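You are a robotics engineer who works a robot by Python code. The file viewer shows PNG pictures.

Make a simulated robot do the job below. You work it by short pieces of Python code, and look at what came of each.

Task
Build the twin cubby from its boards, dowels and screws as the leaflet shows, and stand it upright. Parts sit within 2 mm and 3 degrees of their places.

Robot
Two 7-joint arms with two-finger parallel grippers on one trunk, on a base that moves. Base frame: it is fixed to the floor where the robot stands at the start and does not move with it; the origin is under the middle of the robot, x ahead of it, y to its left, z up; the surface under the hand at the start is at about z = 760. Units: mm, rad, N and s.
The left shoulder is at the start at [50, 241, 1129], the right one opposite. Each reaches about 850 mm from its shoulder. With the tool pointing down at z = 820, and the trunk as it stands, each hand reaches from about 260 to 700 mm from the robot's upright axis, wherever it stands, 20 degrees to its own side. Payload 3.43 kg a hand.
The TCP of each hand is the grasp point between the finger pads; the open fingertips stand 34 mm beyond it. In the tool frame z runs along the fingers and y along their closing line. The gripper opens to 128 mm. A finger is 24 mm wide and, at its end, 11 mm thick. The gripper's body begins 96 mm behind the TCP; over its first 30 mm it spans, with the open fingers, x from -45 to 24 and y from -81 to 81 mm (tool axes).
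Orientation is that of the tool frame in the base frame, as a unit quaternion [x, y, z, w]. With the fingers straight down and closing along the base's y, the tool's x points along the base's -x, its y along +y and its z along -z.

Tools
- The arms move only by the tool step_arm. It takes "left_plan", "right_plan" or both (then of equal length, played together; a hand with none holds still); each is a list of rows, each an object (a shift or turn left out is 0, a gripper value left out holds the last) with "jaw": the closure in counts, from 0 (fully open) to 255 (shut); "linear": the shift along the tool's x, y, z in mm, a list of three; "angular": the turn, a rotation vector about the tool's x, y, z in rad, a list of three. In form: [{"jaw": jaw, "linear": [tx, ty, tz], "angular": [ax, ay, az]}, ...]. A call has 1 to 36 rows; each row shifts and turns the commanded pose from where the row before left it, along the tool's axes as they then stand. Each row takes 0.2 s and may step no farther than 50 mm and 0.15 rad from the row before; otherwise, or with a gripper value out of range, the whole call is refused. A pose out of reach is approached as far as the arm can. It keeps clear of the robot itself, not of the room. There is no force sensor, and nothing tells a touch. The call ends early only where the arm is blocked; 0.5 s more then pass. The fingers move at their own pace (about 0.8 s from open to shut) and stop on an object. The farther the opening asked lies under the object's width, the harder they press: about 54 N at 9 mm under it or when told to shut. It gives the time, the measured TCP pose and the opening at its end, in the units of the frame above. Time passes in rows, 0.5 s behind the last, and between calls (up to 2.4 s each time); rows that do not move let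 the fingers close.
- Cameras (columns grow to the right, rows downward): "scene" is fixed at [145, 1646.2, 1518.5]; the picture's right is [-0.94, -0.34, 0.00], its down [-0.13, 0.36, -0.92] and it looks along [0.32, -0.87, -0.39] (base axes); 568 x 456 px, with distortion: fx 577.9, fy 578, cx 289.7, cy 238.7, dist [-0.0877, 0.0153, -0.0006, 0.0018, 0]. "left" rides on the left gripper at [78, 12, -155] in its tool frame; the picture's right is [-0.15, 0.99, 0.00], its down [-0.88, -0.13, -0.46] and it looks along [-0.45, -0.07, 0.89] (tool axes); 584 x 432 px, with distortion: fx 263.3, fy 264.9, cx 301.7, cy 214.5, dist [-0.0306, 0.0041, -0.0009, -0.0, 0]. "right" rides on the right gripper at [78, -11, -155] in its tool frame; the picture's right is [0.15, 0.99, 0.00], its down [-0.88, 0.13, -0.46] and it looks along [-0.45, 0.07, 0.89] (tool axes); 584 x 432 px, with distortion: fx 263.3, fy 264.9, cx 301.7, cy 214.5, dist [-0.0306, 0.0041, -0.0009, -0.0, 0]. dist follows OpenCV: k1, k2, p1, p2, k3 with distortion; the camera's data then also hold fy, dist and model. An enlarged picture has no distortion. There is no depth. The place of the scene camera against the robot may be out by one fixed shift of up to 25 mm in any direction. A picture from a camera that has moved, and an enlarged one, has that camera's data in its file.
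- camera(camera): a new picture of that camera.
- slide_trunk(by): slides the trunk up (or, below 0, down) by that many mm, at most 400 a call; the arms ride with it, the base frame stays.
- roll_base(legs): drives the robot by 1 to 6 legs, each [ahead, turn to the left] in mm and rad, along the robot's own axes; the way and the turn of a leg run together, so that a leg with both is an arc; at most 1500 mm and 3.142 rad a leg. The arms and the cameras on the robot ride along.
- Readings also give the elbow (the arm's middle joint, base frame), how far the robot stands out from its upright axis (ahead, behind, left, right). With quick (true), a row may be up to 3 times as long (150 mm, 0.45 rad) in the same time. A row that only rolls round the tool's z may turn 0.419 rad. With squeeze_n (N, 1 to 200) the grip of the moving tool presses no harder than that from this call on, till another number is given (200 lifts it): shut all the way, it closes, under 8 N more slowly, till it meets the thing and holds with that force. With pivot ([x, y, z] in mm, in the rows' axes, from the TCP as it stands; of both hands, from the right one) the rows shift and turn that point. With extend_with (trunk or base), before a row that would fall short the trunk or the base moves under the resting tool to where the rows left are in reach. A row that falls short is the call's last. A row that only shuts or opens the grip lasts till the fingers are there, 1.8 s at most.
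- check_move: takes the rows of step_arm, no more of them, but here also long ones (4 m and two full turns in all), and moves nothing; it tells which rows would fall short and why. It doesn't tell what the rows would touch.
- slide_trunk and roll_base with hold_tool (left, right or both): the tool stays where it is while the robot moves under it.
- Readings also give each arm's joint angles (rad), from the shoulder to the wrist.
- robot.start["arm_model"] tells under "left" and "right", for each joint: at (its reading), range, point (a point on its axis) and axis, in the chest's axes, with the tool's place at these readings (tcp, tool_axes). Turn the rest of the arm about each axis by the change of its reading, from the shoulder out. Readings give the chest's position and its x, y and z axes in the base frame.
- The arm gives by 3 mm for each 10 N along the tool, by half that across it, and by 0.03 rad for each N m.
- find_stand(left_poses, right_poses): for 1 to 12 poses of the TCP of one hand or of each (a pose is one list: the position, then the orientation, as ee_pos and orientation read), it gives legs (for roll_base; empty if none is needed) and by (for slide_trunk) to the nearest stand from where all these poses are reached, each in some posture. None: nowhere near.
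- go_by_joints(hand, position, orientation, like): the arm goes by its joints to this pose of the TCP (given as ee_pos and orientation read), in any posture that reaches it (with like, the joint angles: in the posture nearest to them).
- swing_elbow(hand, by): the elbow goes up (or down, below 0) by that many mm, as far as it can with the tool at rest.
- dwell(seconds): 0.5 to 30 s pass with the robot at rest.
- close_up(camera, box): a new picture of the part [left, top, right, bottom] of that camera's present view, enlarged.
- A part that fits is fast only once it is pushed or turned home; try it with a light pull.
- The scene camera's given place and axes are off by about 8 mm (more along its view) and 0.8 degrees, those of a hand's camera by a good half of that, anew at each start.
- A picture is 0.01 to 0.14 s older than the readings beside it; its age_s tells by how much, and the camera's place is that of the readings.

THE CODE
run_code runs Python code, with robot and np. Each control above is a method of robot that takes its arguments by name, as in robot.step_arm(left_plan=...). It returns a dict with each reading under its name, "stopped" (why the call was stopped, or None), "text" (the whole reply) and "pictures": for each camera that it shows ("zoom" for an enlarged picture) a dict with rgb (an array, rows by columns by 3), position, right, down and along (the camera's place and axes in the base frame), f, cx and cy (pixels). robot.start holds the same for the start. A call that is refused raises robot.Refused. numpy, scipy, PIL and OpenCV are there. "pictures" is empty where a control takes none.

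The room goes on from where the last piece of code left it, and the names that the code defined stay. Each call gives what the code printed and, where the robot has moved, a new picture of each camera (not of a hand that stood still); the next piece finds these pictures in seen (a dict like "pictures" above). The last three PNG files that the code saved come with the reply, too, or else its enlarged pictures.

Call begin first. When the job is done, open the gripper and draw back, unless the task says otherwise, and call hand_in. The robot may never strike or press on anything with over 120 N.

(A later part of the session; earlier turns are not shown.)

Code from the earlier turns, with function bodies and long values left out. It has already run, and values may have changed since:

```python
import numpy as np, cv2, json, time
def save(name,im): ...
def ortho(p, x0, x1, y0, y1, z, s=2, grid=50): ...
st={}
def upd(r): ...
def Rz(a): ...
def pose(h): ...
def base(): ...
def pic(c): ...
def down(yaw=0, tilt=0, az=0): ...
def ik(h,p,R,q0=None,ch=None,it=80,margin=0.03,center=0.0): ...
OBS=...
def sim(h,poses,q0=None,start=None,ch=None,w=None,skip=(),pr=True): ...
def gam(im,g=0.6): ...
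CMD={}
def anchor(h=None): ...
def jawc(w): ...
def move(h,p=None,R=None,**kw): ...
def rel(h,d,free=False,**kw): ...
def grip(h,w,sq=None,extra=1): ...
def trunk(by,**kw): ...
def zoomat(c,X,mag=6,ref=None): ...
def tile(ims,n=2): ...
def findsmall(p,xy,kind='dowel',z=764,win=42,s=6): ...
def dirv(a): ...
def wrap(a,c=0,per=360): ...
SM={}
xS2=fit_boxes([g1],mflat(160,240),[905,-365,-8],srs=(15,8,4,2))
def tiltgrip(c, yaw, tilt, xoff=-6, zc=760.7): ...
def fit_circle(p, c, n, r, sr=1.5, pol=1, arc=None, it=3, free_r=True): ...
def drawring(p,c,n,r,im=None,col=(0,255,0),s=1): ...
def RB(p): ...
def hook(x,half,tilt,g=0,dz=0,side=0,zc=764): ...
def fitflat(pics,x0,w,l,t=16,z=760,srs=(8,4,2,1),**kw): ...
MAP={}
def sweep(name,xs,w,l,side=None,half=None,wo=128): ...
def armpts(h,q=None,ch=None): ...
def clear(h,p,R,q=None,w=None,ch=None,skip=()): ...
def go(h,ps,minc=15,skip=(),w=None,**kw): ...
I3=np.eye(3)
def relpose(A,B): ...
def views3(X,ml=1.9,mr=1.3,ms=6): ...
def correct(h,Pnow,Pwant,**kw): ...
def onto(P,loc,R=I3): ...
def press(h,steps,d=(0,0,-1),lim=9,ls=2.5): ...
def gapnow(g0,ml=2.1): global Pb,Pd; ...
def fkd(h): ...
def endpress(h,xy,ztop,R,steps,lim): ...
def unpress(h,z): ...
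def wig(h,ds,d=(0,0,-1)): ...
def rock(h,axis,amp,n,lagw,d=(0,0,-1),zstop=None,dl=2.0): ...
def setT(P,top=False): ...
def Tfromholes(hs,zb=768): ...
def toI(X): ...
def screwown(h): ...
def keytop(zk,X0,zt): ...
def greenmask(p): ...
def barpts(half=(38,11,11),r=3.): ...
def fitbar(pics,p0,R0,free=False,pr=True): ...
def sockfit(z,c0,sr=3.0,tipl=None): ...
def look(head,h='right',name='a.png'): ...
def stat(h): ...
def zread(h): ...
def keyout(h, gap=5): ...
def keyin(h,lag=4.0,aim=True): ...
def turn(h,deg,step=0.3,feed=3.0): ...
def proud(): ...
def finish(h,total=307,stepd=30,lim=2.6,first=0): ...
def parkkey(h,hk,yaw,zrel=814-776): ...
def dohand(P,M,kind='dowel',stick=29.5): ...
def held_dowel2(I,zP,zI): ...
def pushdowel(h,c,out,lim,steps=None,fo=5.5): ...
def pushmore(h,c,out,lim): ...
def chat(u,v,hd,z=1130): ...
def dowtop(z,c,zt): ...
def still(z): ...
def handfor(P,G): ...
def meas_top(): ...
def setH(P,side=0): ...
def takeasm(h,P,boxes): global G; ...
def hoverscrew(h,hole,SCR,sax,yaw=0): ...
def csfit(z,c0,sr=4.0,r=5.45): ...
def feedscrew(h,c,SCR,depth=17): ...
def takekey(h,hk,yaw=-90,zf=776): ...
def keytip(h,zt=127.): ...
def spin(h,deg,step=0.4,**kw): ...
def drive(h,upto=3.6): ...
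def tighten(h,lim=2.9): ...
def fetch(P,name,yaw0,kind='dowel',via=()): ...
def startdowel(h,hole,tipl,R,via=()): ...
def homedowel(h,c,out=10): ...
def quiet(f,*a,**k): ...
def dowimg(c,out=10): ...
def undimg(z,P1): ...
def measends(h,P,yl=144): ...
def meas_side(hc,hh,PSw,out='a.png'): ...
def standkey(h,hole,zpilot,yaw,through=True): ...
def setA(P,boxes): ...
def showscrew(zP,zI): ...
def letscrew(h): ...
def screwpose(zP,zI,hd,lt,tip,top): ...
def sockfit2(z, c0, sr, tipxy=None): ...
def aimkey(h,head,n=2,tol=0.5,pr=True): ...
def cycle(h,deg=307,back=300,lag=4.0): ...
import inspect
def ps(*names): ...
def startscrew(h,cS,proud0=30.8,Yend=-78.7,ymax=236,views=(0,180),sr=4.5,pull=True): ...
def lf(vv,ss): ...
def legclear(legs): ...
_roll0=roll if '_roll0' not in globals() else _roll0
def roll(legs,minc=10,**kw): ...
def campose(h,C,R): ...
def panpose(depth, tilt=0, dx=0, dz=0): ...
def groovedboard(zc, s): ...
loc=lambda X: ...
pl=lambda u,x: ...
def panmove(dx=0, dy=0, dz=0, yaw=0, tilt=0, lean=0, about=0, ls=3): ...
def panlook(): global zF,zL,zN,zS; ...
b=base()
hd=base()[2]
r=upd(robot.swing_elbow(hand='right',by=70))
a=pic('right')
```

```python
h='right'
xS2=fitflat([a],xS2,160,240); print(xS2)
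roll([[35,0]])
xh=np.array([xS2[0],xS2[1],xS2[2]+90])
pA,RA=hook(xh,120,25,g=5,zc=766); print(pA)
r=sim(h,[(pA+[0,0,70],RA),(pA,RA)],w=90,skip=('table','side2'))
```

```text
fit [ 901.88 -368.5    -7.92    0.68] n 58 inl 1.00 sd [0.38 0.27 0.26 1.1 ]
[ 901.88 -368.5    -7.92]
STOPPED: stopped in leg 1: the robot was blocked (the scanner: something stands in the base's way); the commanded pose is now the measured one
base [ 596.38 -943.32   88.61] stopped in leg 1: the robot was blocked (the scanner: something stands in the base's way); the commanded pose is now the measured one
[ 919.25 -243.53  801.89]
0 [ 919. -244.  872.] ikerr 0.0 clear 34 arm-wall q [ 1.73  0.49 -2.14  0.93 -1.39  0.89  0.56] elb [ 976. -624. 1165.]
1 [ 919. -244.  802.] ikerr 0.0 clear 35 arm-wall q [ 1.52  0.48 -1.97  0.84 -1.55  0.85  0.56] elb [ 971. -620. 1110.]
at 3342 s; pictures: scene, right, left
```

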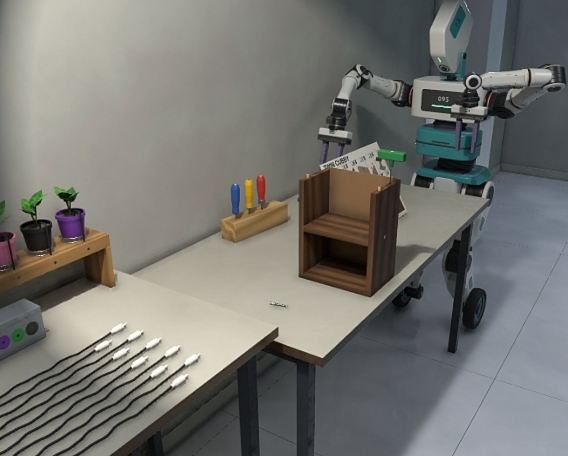

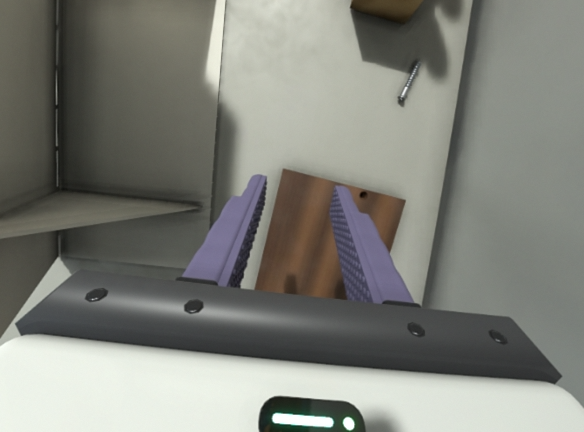

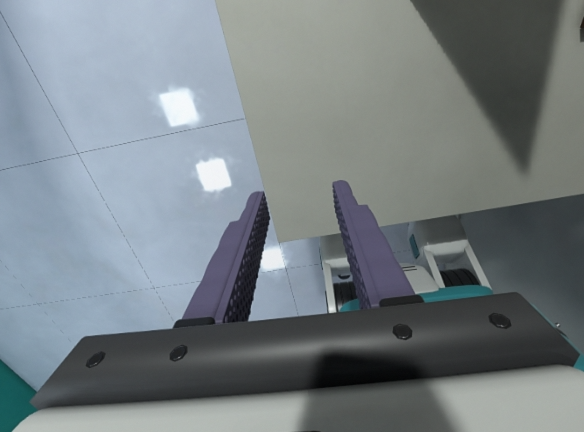

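```python
h='right'
def elbowu(): return float(armpts('right')[:,0].max())
go(h,[(pA+[-25,0,110],RA)],jaw=jawc(90),w=90,verbose=False,ls=15); print(elbowu())
go(h,[(pA+[0,0,60],RA)],w=90,verbose=False,ls=15); print(elbowu())
go(h,[(pA+[0,0,16],RA)],w=90,skip=('table','side2'),verbose=False,ls=15); print(elbowu())
upd(robot.dwell(seconds=0.5)); a=pic('right'); save('a.png',ortho(a,800,1060,-340,-140,776,3,20))
```

```text
sim ikerr 0.0 clear 49 arm-wall margin 0.32 min|j6| 0.91 end q [ 1.85  0.44 -2.25  0.96 -1.28  0.91  0.59]
957.8949226806193
sim ikerr 0.0 clear 31 arm-wall margin 0.52 min|j6| 0.91 end q [ 1.67  0.5  -2.05  0.92 -1.47  0.91  0.57]
974.7019079148356
sim ikerr 0.0 clear 34 arm-wall margin 0.61 min|j6| 0.88 end q [ 1.55  0.49 -1.96  0.86 -1.56  0.88  0.57]
967.4183198489068
at 3346 s; pictures: scene, right, a.png
```

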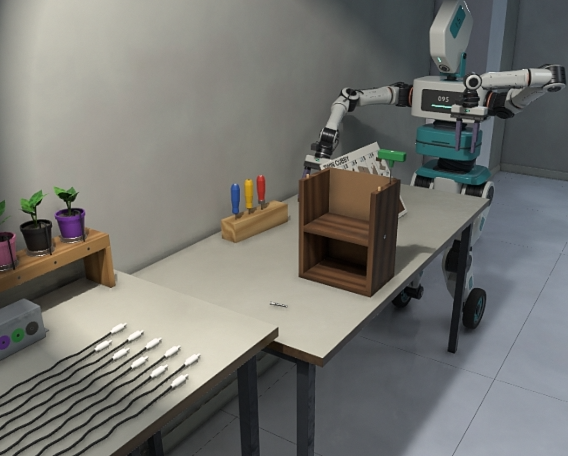

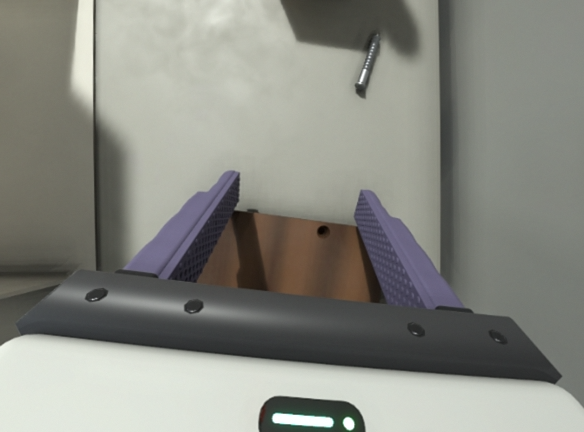

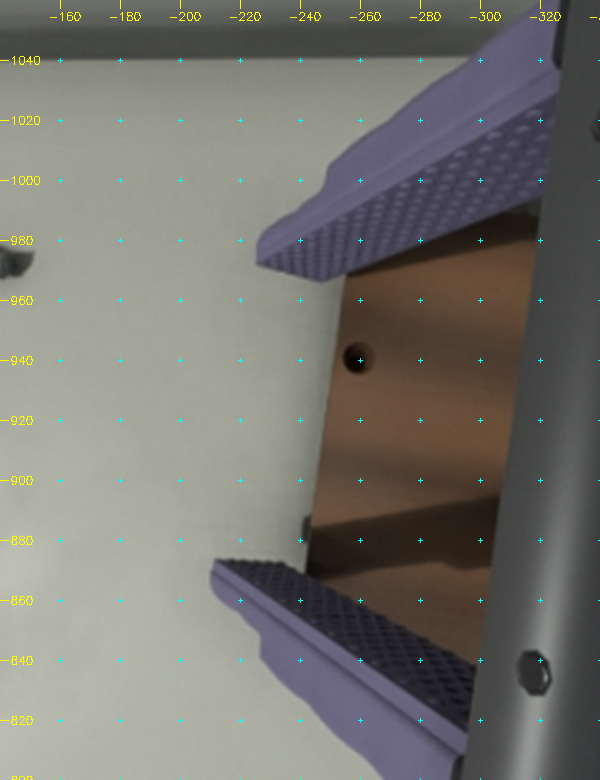

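```python
h='right'
move(h,pA,None,ls=6,free=False)
rel(h,list(-dirv(xh[2])*12),ls=4)
_roll0([[-60,0]]); print(pose(h)[0])
a=pic('right'); x1=fitflat([a],xS2+[-1.5,-64,0],160,240)
_roll0([[-120,0]]); print(pose(h)[0])
rel(h,list(dirv(xh[2])*8),ls=6,verbose=False); rel(h,[0,0,100],ls=20,verbose=False,free=True); print(elbowu())
upd(robot.dwell(seconds=0.5)); a=pic('right'); xS2=fitflat([a],x1+[-3,-120,0],160,240); OBS['side2']=(np.r_[xS2[:2],768],Rz(xS2[2]),[80,120,8])
```

```text
right at [ 917.77 -244.28  801.6 ] err [1.48 0.75 0.29] [-0.28 -0.01 -0.  ] w 90.3 t 3346.9
right at [ 916.9  -253.79  804.  ] err [ 0.7  -1.63 -2.11] [-0.19 -0.21 -0.21] w 90.3 t 3347.9
base [  592.56 -1003.64    88.44] None
[ 915.19 -315.53  802.2 ]
fit [ 900.05 -434.66   -8.3    -0.02] n 28 inl 0.96 sd [89.02 13.    0.52  3.  ]
base [  589.96 -1125.45    88.73] None
[ 912.04 -436.76  804.1 ]
975.2334503316831
fit [ 894.81 -554.07   -8.15   -0.04] n 48 inl 1.00 sd [1.18 0.38 0.38 3.  ]
at 3360 s; pictures: scene, right, left
```

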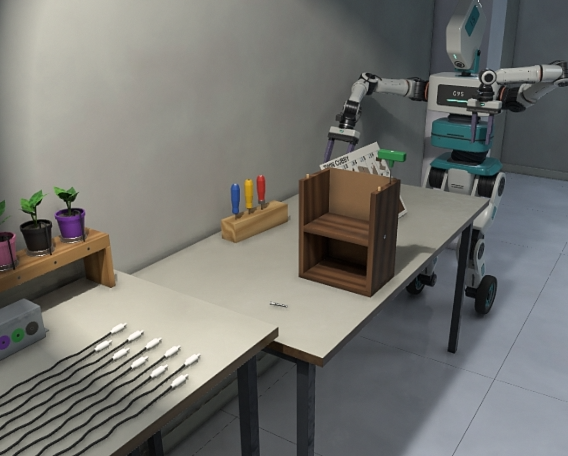

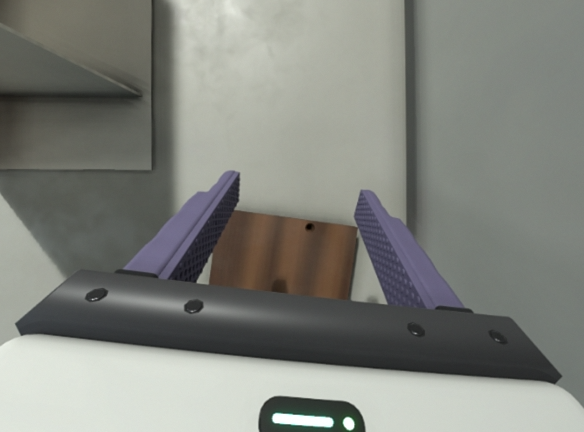

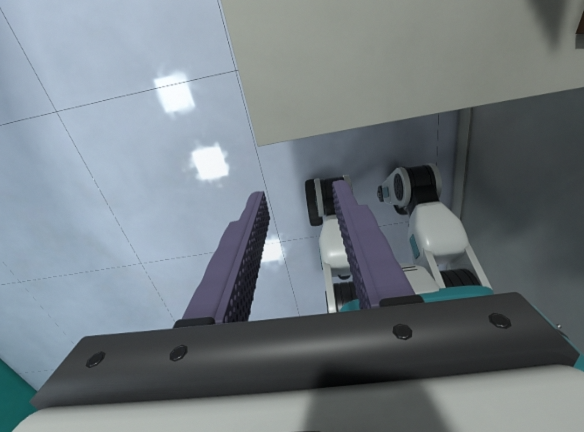

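```python
h='right'
MAP.clear(); MAP['leafbase']=([660,-173,0],200,420); MAP['side2']=(list(xS2),160,240)
print(MAP.keys())
xs=[list(xS2),[780,-552,0],[600,-552,0]]
sweep('side2',xs,160,240,side=0,half=80,wo=110)
pA,RA=hook(xS2,80,22,g=5,zc=766)
psH=[(pA+[-30,30,100],down(40,22,40)),(pA+[0,0,70],RA),(pA,RA)]+[hook(np.array(x,float),80,22,g=-1,zc=766) for x in xs[1:]]
r=sim(h,psH,w=110,skip=('table','side2'))
```

```text
dict_keys(['leafbase', 'side2'])
sweep of side2 least gap 43 to leafbase
0 [ 951. -536.  902.] ikerr 0.0 clear -25 arm-wall q [ 1.76  0.75 -1.91  1.42 -1.79  1.37  1.55] elb [1035. -848. 1171.]
1 [ 981. -566.  872.] ikerr 0.0 clear -22 arm-wall q [ 1.62  0.65 -1.8   1.17 -1.77  1.63  2.21] elb [1011. -826. 1140.]
2 [ 981. -566.  802.] ikerr 0.0 clear 2 arm-wall q [ 1.48  0.62 -1.81  1.1  -1.82  1.51  2.22] elb [1002. -821. 1105.]
3 [ 861. -552.  802.] ikerr 0.0 clear 21 arm-wall q [ 1.47  0.39 -1.79  1.09 -1.83  1.55  2.29] elb [ 939. -790. 1100.]
4 [ 681. -552.  802.] ikerr 0.0 clear 88 leaflet q [ 1.44 -0.13 -1.79  0.65 -1.77  1.61  2.36] elb [ 781. -777. 1087.]
at 3360 s; pictures: none, as the robot has not moved
```

```python
h='right'
roll([[-38,0]])
p,R=CMD[h]; W=p-R[:,2]*234; print(W)
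WA=pA+[0,0,75]-RA[:,2]*234; print(WA)
psH=[]
for f in (0.33,0.67,1.0):
    a_=81.8+(xS2[2]-81.8)*f; Rr=down(a_,25-3*f,a_); psH.append((W+(WA-W)*min(1,f*1.5)+Rr[:,2]*234,Rr))
psH+=[(pA+[0,0,16],RA),(pA,RA)]+[hook(np.array(x,float),80,22,g=-1,zc=766) for x in ([790,-556,0],[720,-556,0])]
r=sim(h,psH,w=110,skip=('table','side2'))
```

```text
base [  592.01 -1159.4     88.44] None
[ 900.14 -564.85 1114.5 ]
[ 894.58 -554.04 1093.98]
0 [ 956. -484.  891.] ikerr 0.0 clear 28 arm-wall q [ 1.67  0.52 -1.91  0.93 -1.7   1.18  1.11] elb [ 978. -846. 1155.]
1 [ 980. -520.  879.] ikerr 0.0 clear 32 wall q [ 1.61  0.5  -1.82  0.87 -1.8   1.41  1.59] elb [ 971. -841. 1140.]
2 [ 981. -566.  877.] ikerr 0.0 clear 32 wall q [ 1.59  0.5  -1.79  0.87 -1.76  1.61  2.06] elb [ 972. -842. 1136.]
3 [ 981. -566.  818.] ikerr 0.0 clear 32 wall q [ 1.49  0.47 -1.79  0.8  -1.79  1.51  2.07] elb [ 963. -839. 1105.]
4 [ 981. -566.  802.] ikerr 0.0 clear 32 wall q [ 1.45  0.45 -1.79  0.77 -1.8   1.48  2.07] elb [ 958. -838. 1096.]
5 [ 871. -556.  802.] ikerr 0.0 clear 65 arm-wall q [ 1.45  0.27 -1.78  0.81 -1.82  1.52  2.13] elb [ 906. -820. 1094.]
6 [ 801. -556.  802.] ikerr 0.0 clear 97 leaflet q [ 1.44  0.1  -1.78  0.7  -1.81  1.55  2.18] elb [ 854. -813. 1090.]
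at 3363 s; pictures: scene, right, left
```

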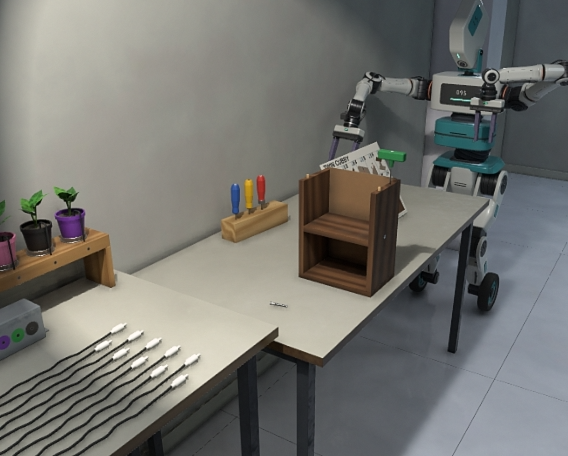

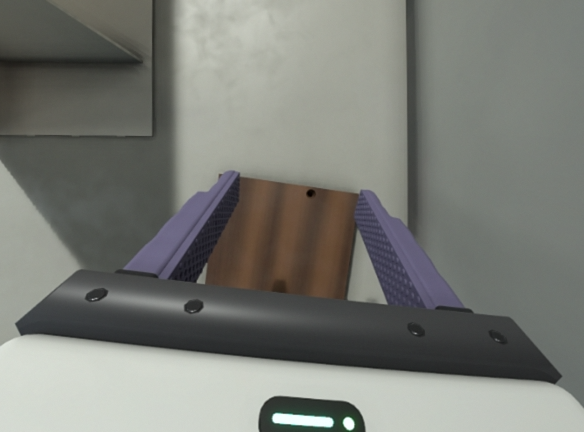

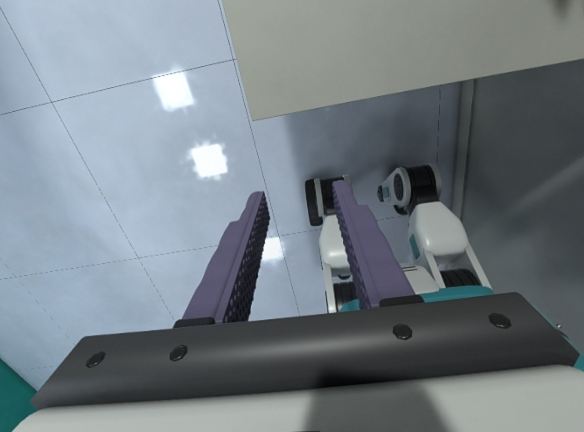

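```python
h='right'
for q_ in psH[:3]:
    go(h,[q_],w=110,jaw=jawc(110),verbose=False,ls=15,as_=0.08); print(elbowu())
go(h,[psH[3]],w=110,skip=('table','side2'),verbose=False,ls=15)
upd(robot.dwell(seconds=0.5)); a=pic('right'); save('a.png',ortho(a,880,1080,-700,-420,776,3,20))
```

```text
sim ikerr 0.0 clear 28 arm-wall margin 0.65 min|j6| 1.18 end q [ 1.67  0.52 -1.91  0.93 -1.7   1.18  1.11]
967.4706778606751
sim ikerr 0.0 clear 32 wall margin 0.63 min|j6| 1.37 end q [ 1.65  0.49 -1.93  0.88 -1.72  1.37  1.6 ]
956.6221845793821
sim ikerr 0.0 clear 32 wall margin 0.46 min|j6| 1.55 end q [ 1.65  0.49 -1.94  0.87 -1.64  1.55  2.07]
958.1316295358973
sim ikerr 0.0 clear 32 wall margin 0.53 min|j6| 1.42 end q [ 1.58  0.44 -2.03  0.81 -1.59  1.42  2.08]
at 3370 s; pictures: scene, right, a.png
```

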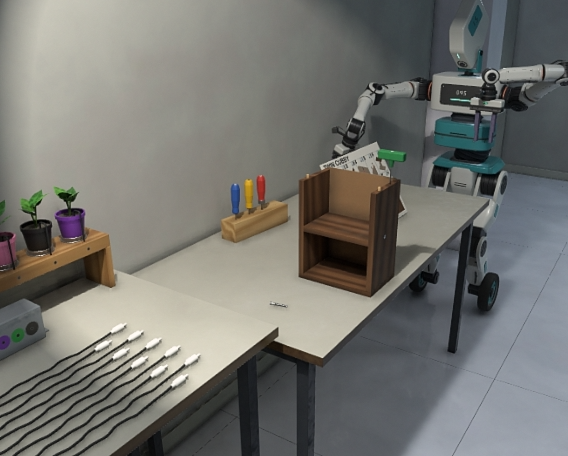

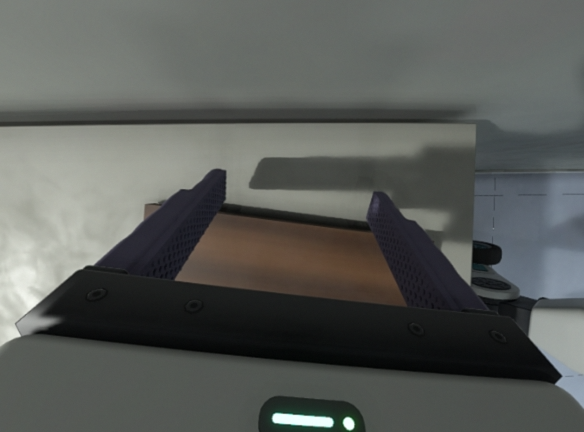

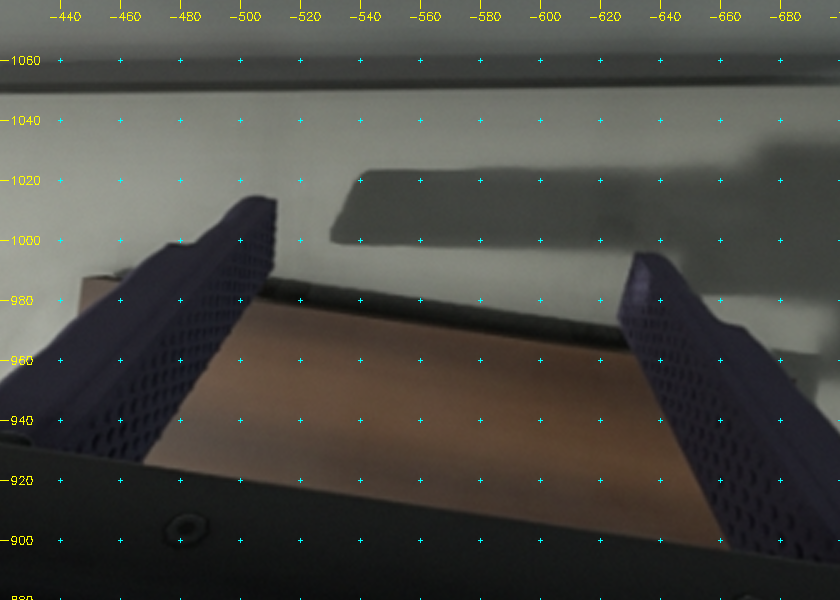

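```python
h='right'
move(h,pA,None,ls=6,free=False)
psH2=[hook(np.array(x,float),80,22,g=-1,zc=766) for x in ([790,-556,0],[720,-556,0],[670,-556,0])]
go(h,psH2,w=110,skip=('table','side2'),ls=8,as_=0.04,free=False)
rel(h,[8,0,0],ls=6,verbose=False); rel(h,[30,0,100],ls=20,verbose=False,free=True)
upd(robot.dwell(seconds=0.5)); a=pic('right'); xS2=fitflat([a],np.array([672,-556,0.]),160,240); OBS['side2']=(np.r_[xS2[:2],768],Rz(xS2[2]),[80,120,8])
print(tiltgrip(np.array([983,-114.5]),70.5,45))
```

```text
right at [ 982.58 -566.56  802.  ] err [-1.23  0.1   0.02] [0.2  0.03 0.07] w 110.2 t 3371.3
sim ikerr 0.0 clear 70 wall margin 0.34 min|j6| 1.44 end q [ 1.45 -0.06 -1.85  0.54 -1.72  1.54  2.18]
right at [ 751.39 -555.52  802.6 ] err [ 0.04 -0.48 -0.58] [0.22 0.1  0.14] w 110.2 t 3377.7
fit [ 668.45 -556.72   -0.07   -1.33] n 64 inl 0.00 sd [ 0.59 89.96  0.22  2.99]
(array([ 976.39, -133.16,  793.23]), array([[ 0.24,  0.94,  0.24],
       [ 0.67, -0.33,  0.67],
       [ 0.71, -0.  , -0.71]]))
at 3380 s; pictures: scene, right
```

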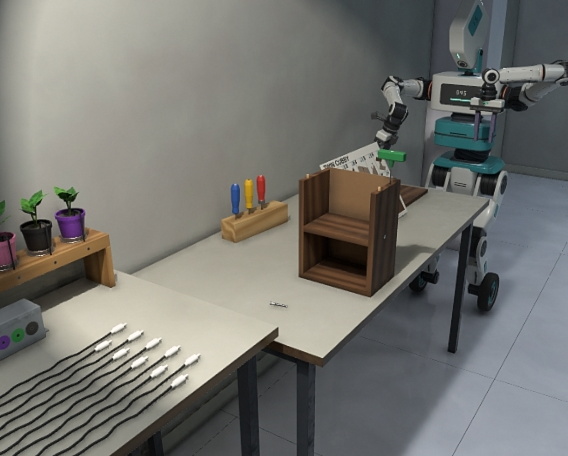

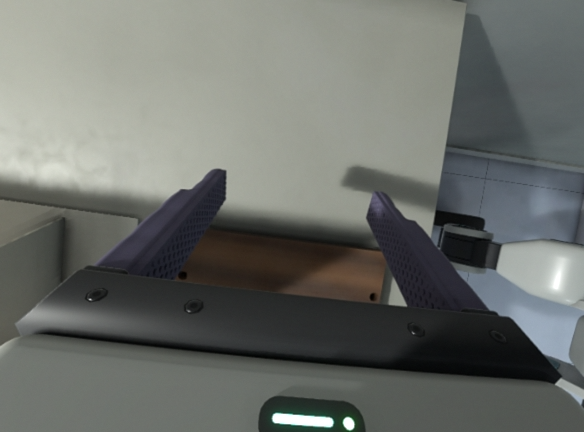

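```python
h='right'; c6,a6=SM['s6']; y6=a6+180
print(base(),st['chest position'])
for b in [(596,-950,88.5),(596,-950,100),(620,-955,108),(660,-955,110),(690,-960,120)]:
    ch=(np.array([b[0],b[1],1136.])+dirv(b[2])*12,Rz(b[2]))
    for t in (35,45,55):
        p,R=tiltgrip(c6,y6,t); q,e,Pj=ik(h,p,R,np.array([1.5,0.45,-1.9,0.8,-1.6,0.8,0.5]),ch,it=80,center=0.03)
        print(b,t,'err %.0f'%e,q.round(2),clear(h,p,R,q,30,ch,skip=('table',)))
```

```text
[  591.99 -1159.3     88.44] [284.0, -1272.2, 1133.4]
(596, -950, 88.5) 35 err 90 [ 1.35  0.3  -1.97  0.36 -1.48  0.68  0.54] (22.534771910433392, 'wall')
(596, -950, 88.5) 45 err 55 [ 1.34  0.26 -2.15  0.34 -1.51  0.48  0.7 ] (29.465432881199604, 'wall')
(596, -950, 88.5) 55 err 6 [ 1.24  0.15 -1.87  0.13 -2.01  0.34  0.88] (35.6774469314978, 'wall')
(596, -950, 100) 35 err 92 [ 1.3   0.32 -1.71  0.06 -1.44  0.72  0.19] (22.534771910433392, 'wall')
(596, -950, 100) 45 err 0 [ 1.35  0.63 -1.87  0.64 -2.01  0.56  0.98] (29.465432881199604, 'wall')
(596, -950, 100) 55 err 0 [ 1.28  0.71 -1.82  0.83 -2.6   0.55  1.5 ] (35.6774469314978, 'wall')
(620, -955, 108) 35 err 0 [ 1.37  0.77 -1.81  0.62 -1.75  0.72  0.72] (22.534771910433392, 'wall')
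(620, -955, 108) 45 err 0 [ 1.36  0.89 -1.87  0.9  -2.2   0.62  1.21] (26.350496921882495, 'arm-wall')
(620, -955, 108) 55 err 0 [ 1.26  0.93 -1.8   1.03 -2.7   0.64  1.63] (12.238180862233662, 'arm-wall')
(660, -955, 110) 35 err 0 [ 1.4   0.82 -1.85  0.76 -1.86  0.75  0.9 ] (20.997159189876925, 'arm-wall')
(660, -955, 110) 45 err 0 [ 1.37  0.9  -1.88  0.99 -2.29  0.69  1.34] (-3.805266552478429, 'arm-wall')
(660, -955, 110) 55 err 0 [ 1.27  0.94 -1.82  1.11 -2.72  0.73  1.7 ] (-14.806467379205515, 'arm-wall')
(690, -960, 120) 35 err 0 [ 1.41  1.1  -1.87  1.01 -1.97  0.78  1.09] (-12.514321894044883, 'arm-wall')
(690, -960, 120) 45 err 0 [ 1.35  1.16 -1.87  1.19 -2.38  0.75  1.48] (-28.81607133650232, 'arm-wall')
(690, -960, 120) 55 err 0 [ 1.24  1.17 -1.82  1.28 -2.77  0.8   1.81] (-34.38592053041975, 'arm-wall')
at 3380 s; pictures: none, as the robot has not moved
```

```python
h='right'
p,R=CMD[h]; W=p-R[:,2]*234; print(W)
psG=[]
for f in (0.33,0.67,1.0):
    a_=76*f; t_=22+18*f; Rr=down(a_,t_,a_); psG.append((W+(np.array([865,-535,1085])-W)*f+Rr[:,2]*234,Rr))
go(h,psG,w=110,jaw=jawc(36),verbose=False,ls=20,as_=0.1); print(elbowu(),pose(h)[0],st['right_joint angles'])
roll([[198,0]]); print(elbowu(),pose(h)[0])
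r=upd(robot.roll_base(legs=[[0,float(np.radians(9))]],hold_tool='right')); anchor(); print(base(),r.get('stopped'),elbowu(),pose(h)[0],st['right_joint angles'])
```

```text
[ 702.11 -556.07 1119.12]
sim ikerr 0.0 clear 75 arm-wall margin 0.57 min|j6| 0.87 end q [ 1.55  0.37 -1.74  0.71 -1.9   0.87  0.74]
925.731654735484 [ 901.41 -387.77  906.5 ] [1.649, 0.337, -2.051, 0.698, -1.639, 0.771, 0.756]
base [ 591.91 -968.3    88.21] None
933.4526243653752 [ 907.45 -193.66  906.9 ]
[ 596.27 -967.6    97.61] None 967.2559955483932 [ 907.5  -194.68  906.6 ] [1.756, 0.653, -2.135, 1.031, -1.792, 0.777, 0.977]
at 3389 s; pictures: scene, right, left
```

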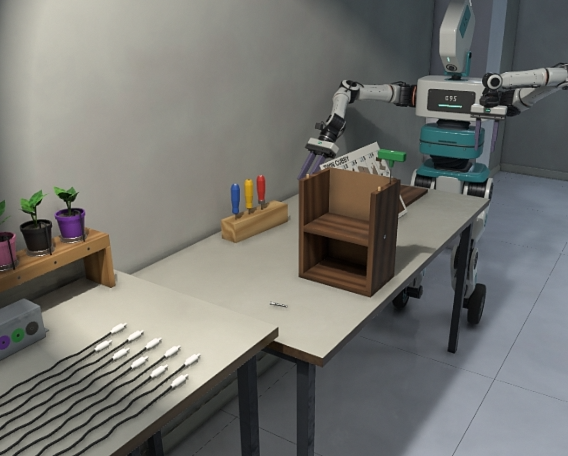

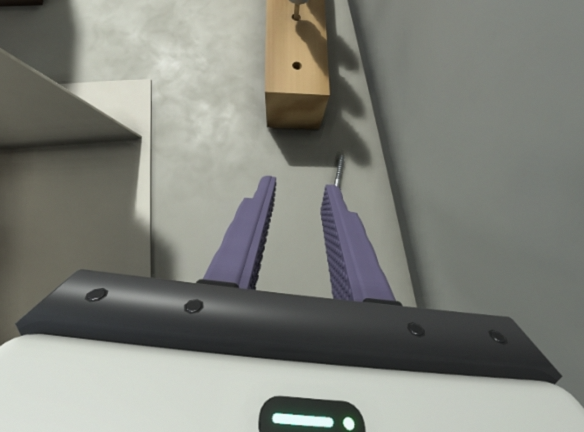

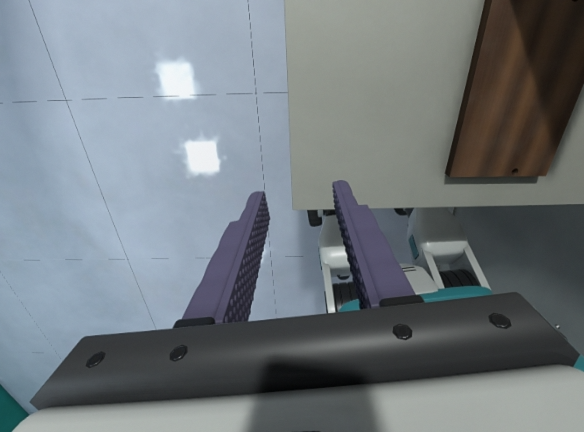

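```python
h='right'
z=zoomat(h,[940,-11.5,829],6); cR,rR,qR=fit_circle(z,np.array([940,-11.5,829.]),[0,0,1],3.5,8); print('rack hole',cR,rR,qR)
i1=gam(drawring(z,cR,[0,0,1],rR,z['rgb'].copy()),0.8)
pg,Rg=tiltgrip(c6,y6,42)
go(h,[(pg+[-25,-25,75],Rg)],w=36,verbose=False,ls=15); print(elbowu())
r=upd(robot.roll_base(legs=[[0,float(np.radians(9))]],hold_tool='right')); anchor(); print(base(),r.get('stopped'),elbowu(),pose(h)[0],st['right_joint angles'])
sim(h,[(pg+[0,0,35],Rg),(pg,Rg)],w=30,skip=('table',))
save('a.png',i1)
```

```text
rack hole [936.71  -8.75 829.  ] 5.458485556020453 1.0
sim ikerr 0.0 clear 52 wall margin 0.59 min|j6| 0.73 end q [ 1.52  0.54 -1.92  0.62 -1.81  0.73  0.82]
927.4861939946688
[ 594.75 -968.92  106.55] None 962.9456463644655 [ 952.14 -155.23  868.4 ] [1.67, 0.848, -2.152, 0.944, -1.873, 0.698, 1.045]
0 [ 977. -132.  829.] ikerr 0.0 clear 27 wall q [ 1.43  0.74 -1.89  0.58 -1.77  0.63  0.75] elb [ 932. -568. 1092.]
1 [ 977. -132.  794.] ikerr 0.0 clear 27 wall q [ 1.32  0.67 -1.81  0.43 -1.74  0.58  0.67] elb [ 912. -566. 1064.]
at 3393 s; pictures: scene, right, left, a.png
```

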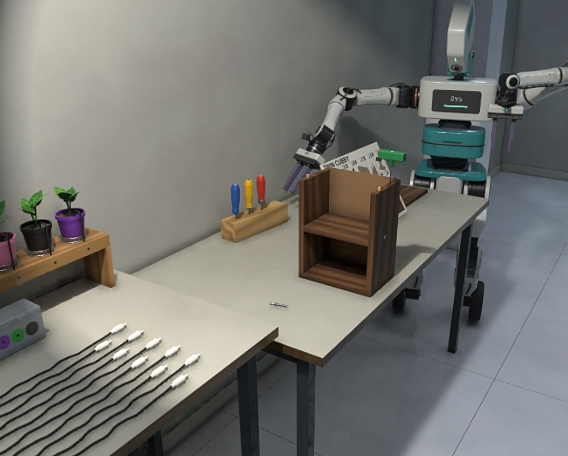

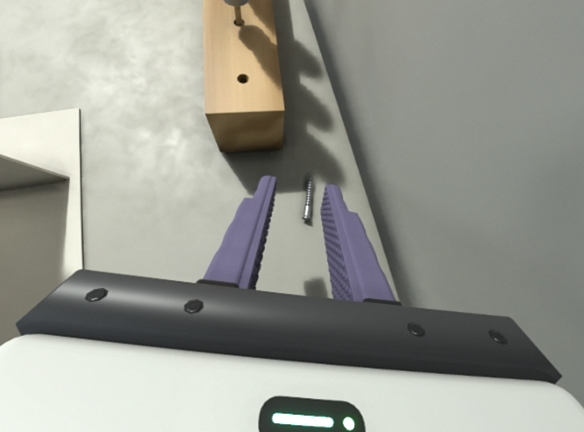

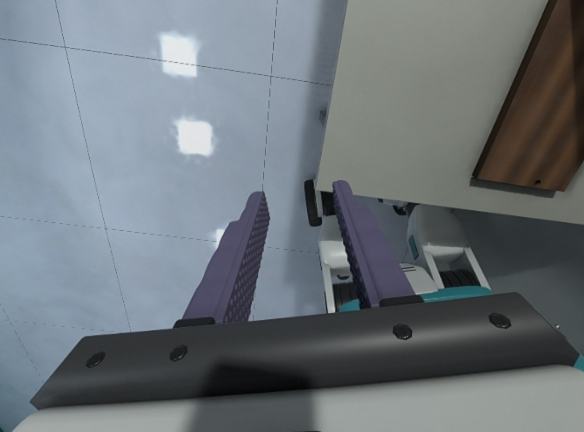

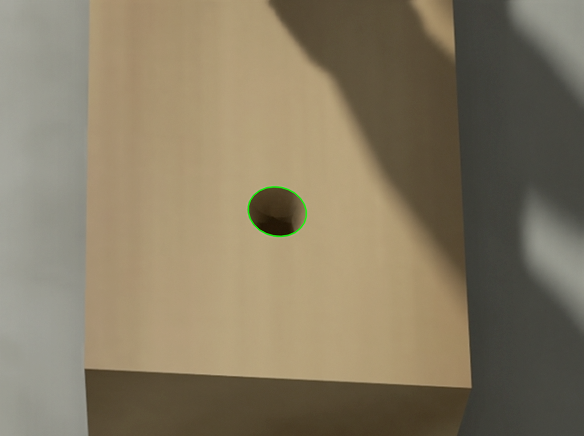

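```python
h='right'
go(h,[(pg+[0,0,35],Rg)],w=30,jaw=jawc(28),verbose=False,ls=12,skip=('table',)); upd(robot.dwell(seconds=0.6))
z=zoomat(h,[*c6,764],3); c2,a2,im=findsmall(z,c6,'screw'); print(c2,a2)
pg,Rg=tiltgrip(c2+dirv(a2)[:2]*3,wrap(a2,y6,180),42)
off=pose(h)[0]-CMD[h][0]; off[2]=0
move(h,pg-off+[0,0,8],Rg,ls=8,free=False,verbose=False)
o=press(h,[5,2,1.2,1.2],lim=1.2); upd(robot.dwell(seconds=0.5))
save('a.png',tile([cv2.resize(im,(432,432)),gam(zoomat(h,[*c2,764],4)['rgb'],0.7)]))
```

```text
sim ikerr 0.0 clear 27 wall margin 0.54 min|j6| 0.63 end q [ 1.43  0.74 -1.89  0.58 -1.77  0.63  0.75]
screw [ 955.09 -115.25] ang 70.7 len 83.6 wid 19.3
[ 955.09 -115.25] 70.70364481263985
at 799.1 lag 2.1 side [0.04 0.35 0.  ] ang [0.02 0.18 0.1 ] w 28.1
at 3398 s; pictures: scene, right, a.png
```

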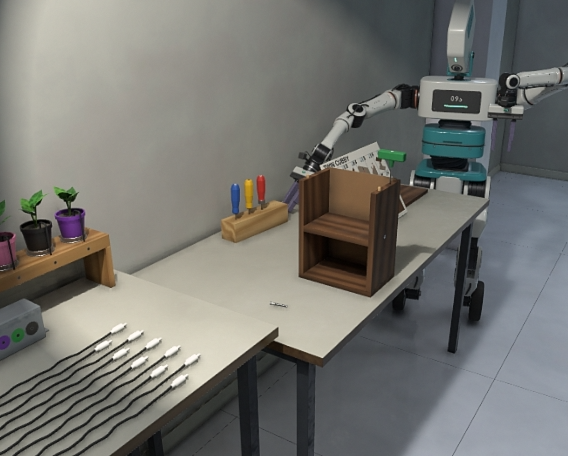

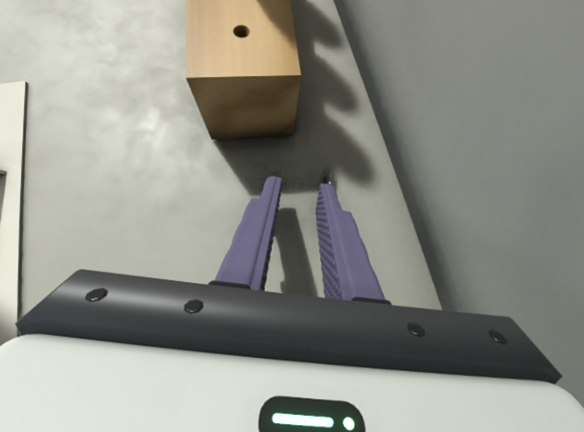

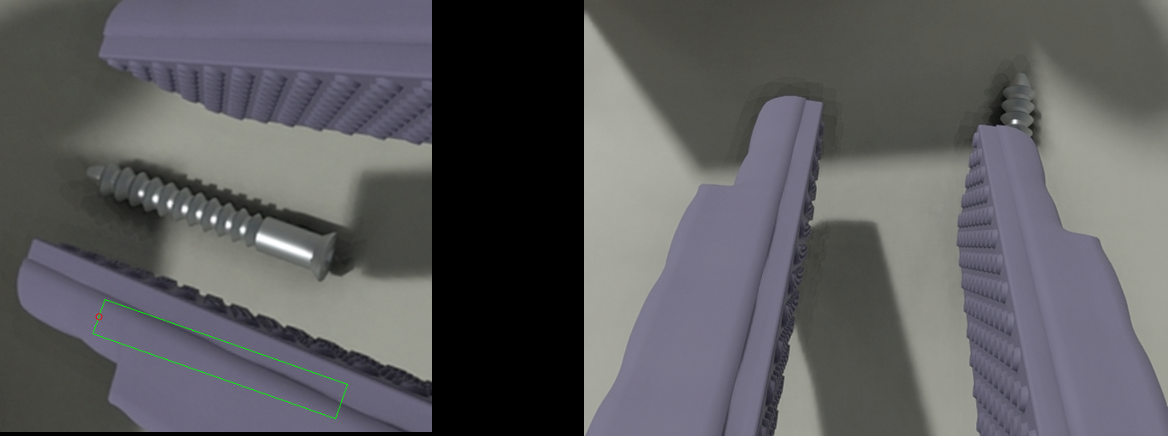

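```python
h='right'
rel(h,[0,0,5],ls=3,verbose=False); rel(h,[0,0,28],ls=8,verbose=False)
pg,Rg=tiltgrip(c6,y6,42); move(h,pg+[0,0,35],Rg,ls=12,verbose=False); upd(robot.dwell(seconds=0.6))
z=zoomat(h,[*c6,764],3); save('a.png',ortho(z,945,1025,-160,-70,764,8,10))
```

```text
at 3401 s; pictures: scene, right, a.png
```

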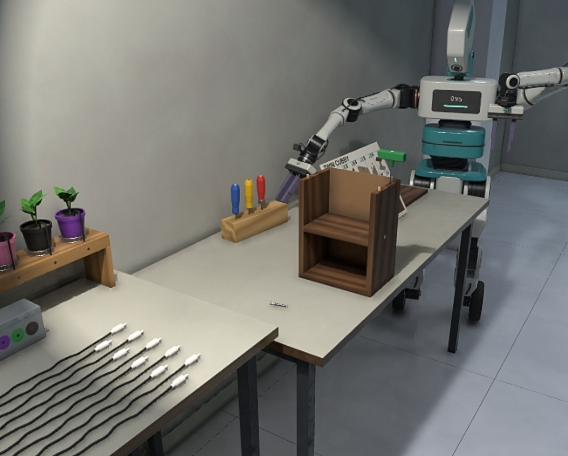

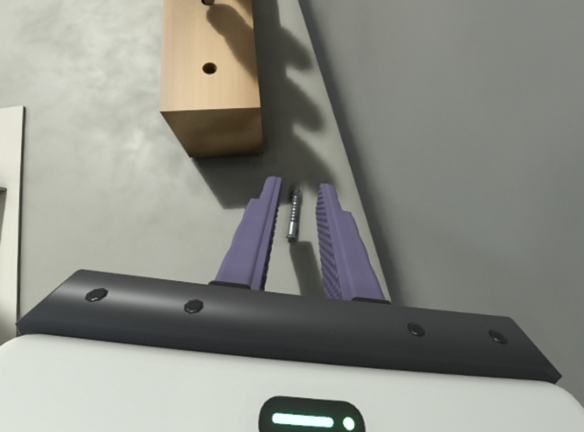

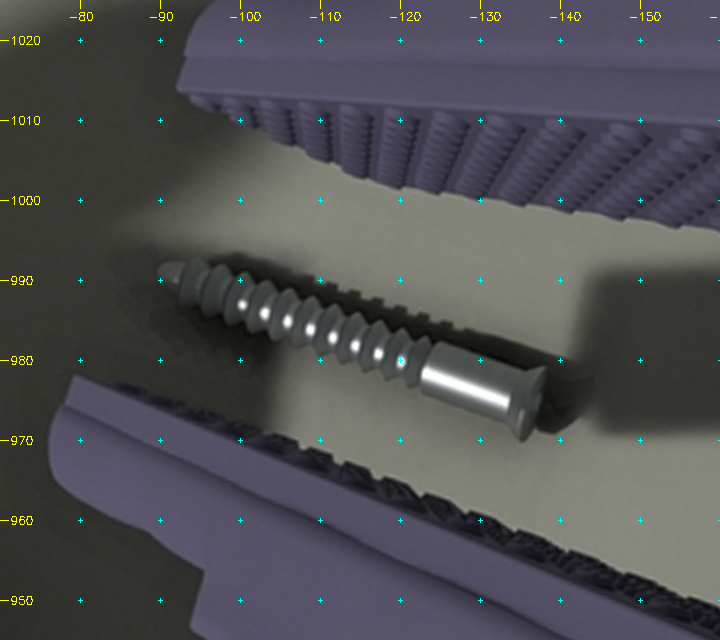

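```python
h='right'
pg,Rg=tiltgrip(np.array([982.5,-114.3]),70.5,42)
off=pose(h)[0]-CMD[h][0]; off[2]=0
move(h,pg-off+[0,0,8],Rg,ls=8,free=False,verbose=False)
o=press(h,[5,2,1.2,1.2,1],lim=1.3); print(pg)
i1=gam(zoomat(h,[982,-114,764],4)['rgb'],0.7)
w=grip(h,0,40,3)
rel(h,[0,0,10],ls=4,verbose=False); rel(h,[0,0,25],ls=8,verbose=False); upd(robot.dwell(seconds=0.5)); print(st['right_gripper_width'])
save('a.png',tile([i1,gam(zoomat(h,[982,-114,799],4)['rgb'],0.7)]))
```

```text
at 798.4 lag 1.4 side [-1.64 -0.81  0.  ] ang [ 0.07  0.07 -0.03] w 28.0
[ 976.39 -131.54  794.  ]
right grip 0.1
0.1
at 3408 s; pictures: scene, right, a.png
```

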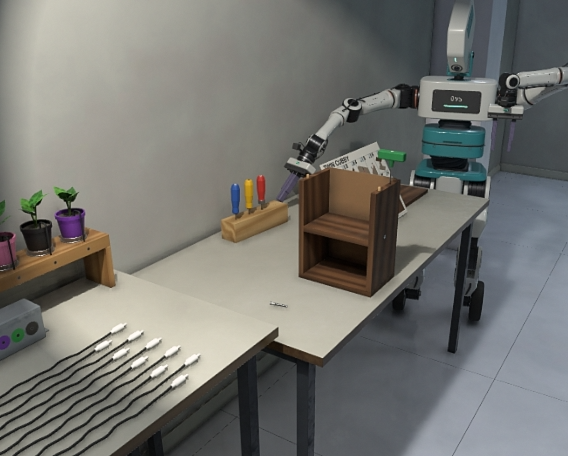

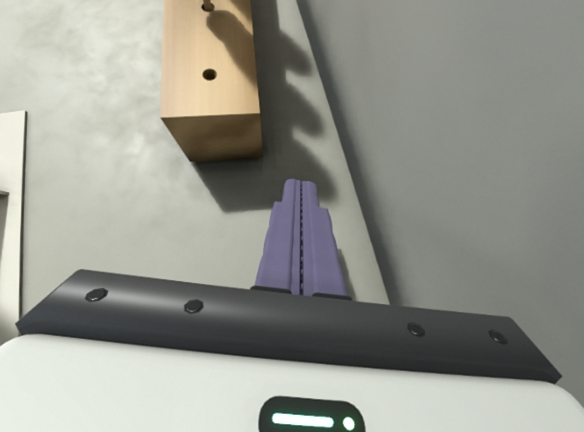

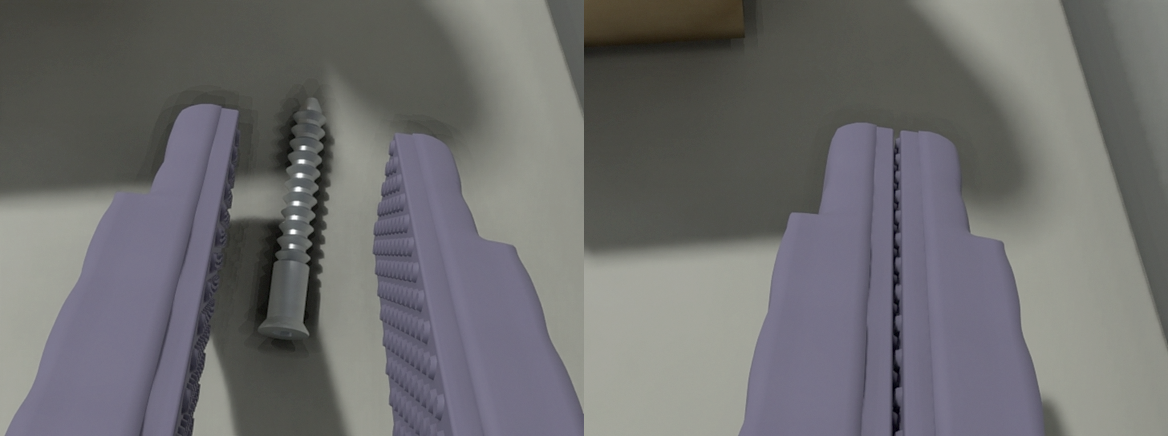

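```python
h='right'
grip(h,28,200,2); upd(robot.dwell(seconds=0.5))
z=zoomat(h,[*c6,764],3); save('a.png',ortho(z,945,1025,-160,-70,764,8,10))
```

```text
right grip 27.8
at 3410 s; pictures: scene, right, a.png
```

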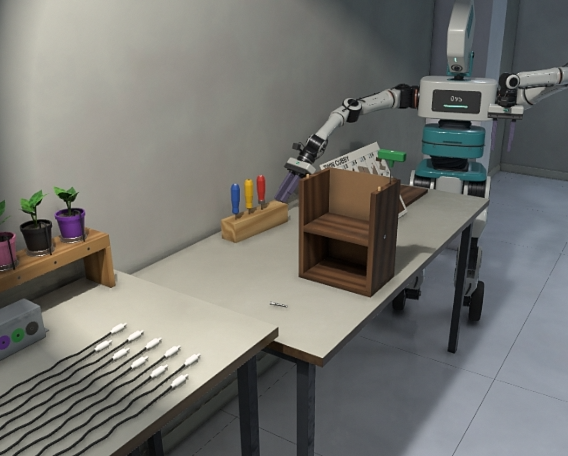

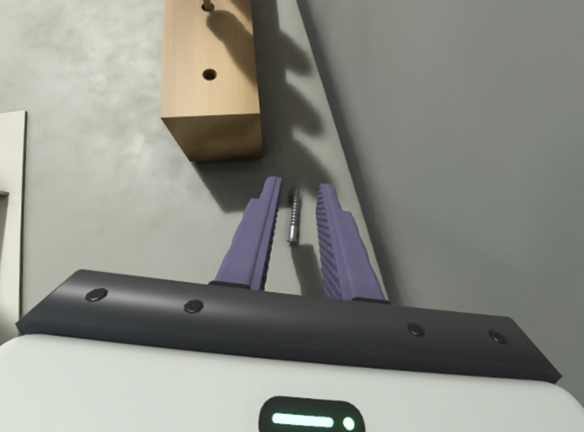

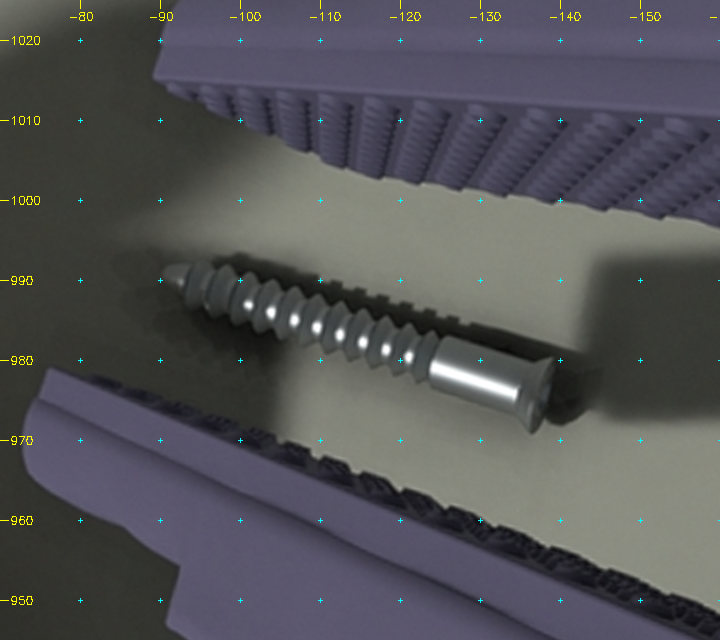

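```python
h='right'
move(h,pg+[-0.5,-1,7],Rg,ls=8,free=False,verbose=False)
o=press(h,[4,2,1.5,1.5],lim=2.5)
move(h,np.r_[CMD[h][0][:2],max(CMD[h][0][2],zread(h)-0.6)],None,ls=2,free=False,verbose=False); print(zread(h))
i1=gam(zoomat(h,[982,-114,764],4)['rgb'],0.7)
w=grip(h,0,40,3)
rel(h,[0,0,10],ls=4,verbose=False); rel(h,[0,0,25],ls=8,verbose=False); upd(robot.dwell(seconds=0.5)); print(st['right_gripper_width'])
save('a.png',tile([i1,gam(zoomat(h,[982,-114,799],4)['rgb'],0.7)]))
```

```text
at 797.3 lag 0.3 side [0.38 0.22 0.  ] ang [-0.01  0.15 -0.01] w 27.8
at 796.5 lag 1.5 side [-2.12  0.3   0.  ] ang [-0.01  0.15 -0.01] w 27.8
at 794.6 lag 1.1 side [ 0.36 -0.51  0.  ] ang [ 0.02  0.18 -0.1 ] w 27.8
at 793.9 lag 1.9 side [-0.23  0.17  0.  ] ang [-0.01  0.15 -0.01] w 27.8
794.1
right grip 5.6
5.7
at 3419 s; pictures: scene, right, a.png
```

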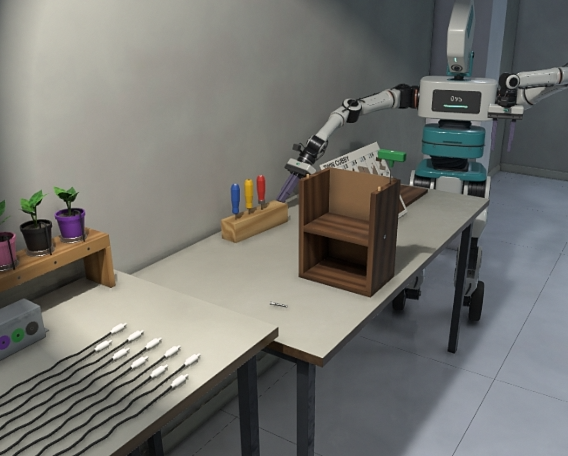

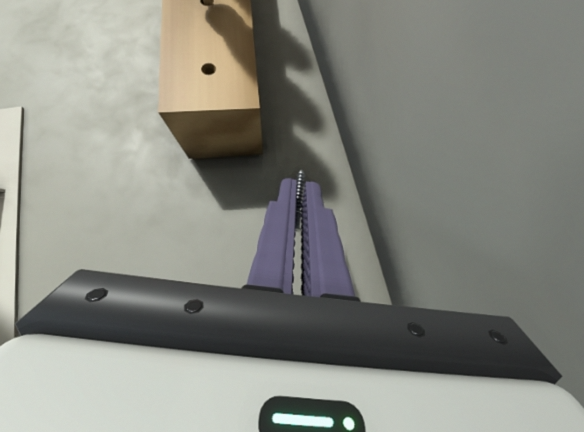

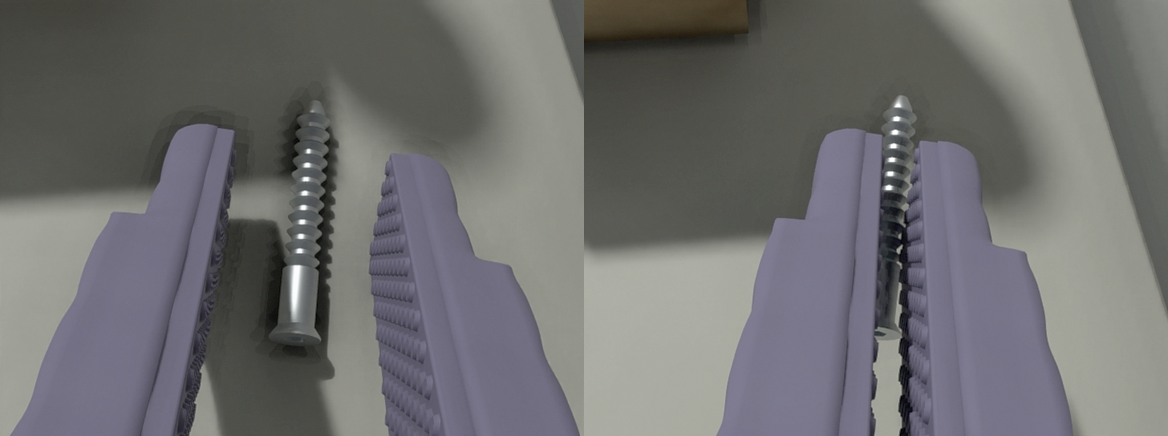

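```python
h='right'; SM.pop('s6')
go(h,[([950,-157,868],Rg)],verbose=False,ls=15); print(elbowu())
r=upd(robot.roll_base(legs=[[0,float(np.radians(-9))]],hold_tool='right')); anchor(); print(base(),r.get('stopped'),elbowu())
go(h,[([905,-196,905],down(76,42,76))],verbose=False,ls=15); print(elbowu())
r=upd(robot.roll_base(legs=[[0,float(np.radians(-9))]],hold_tool='right')); anchor(); print(base(),r.get('stopped'),elbowu())
roll([[-420,0]])
roll([[0,wrap(170-base()[2])]])
print(st['right_gripper_width'],pose(h)[0],pose('left')[0])
```

```text
sim ikerr 0.0 clear 38 arm-wall margin 0.63 min|j6| 0.77 end q [ 1.58  0.89 -1.94  0.96 -1.99  0.77  1.02]
960.7448776907079
[ 596.13 -968.26   97.32] None 929.118213076103
sim ikerr 0.0 clear 29 arm-wall margin 0.60 min|j6| 0.84 end q [ 1.69  0.7  -1.97  1.09 -1.97  0.84  1.02]
976.8226947867272
[ 592.28 -970.58   88.61] None 943.7992294743747
base [  585.17 -1384.36    88.67] None
base [  584.48 -1387.73   170.83] None
5.6 [-140.44 -977.78  905.  ] [  177.09 -1520.26  1023.2 ]
at 3436 s; pictures: scene, right, left
```

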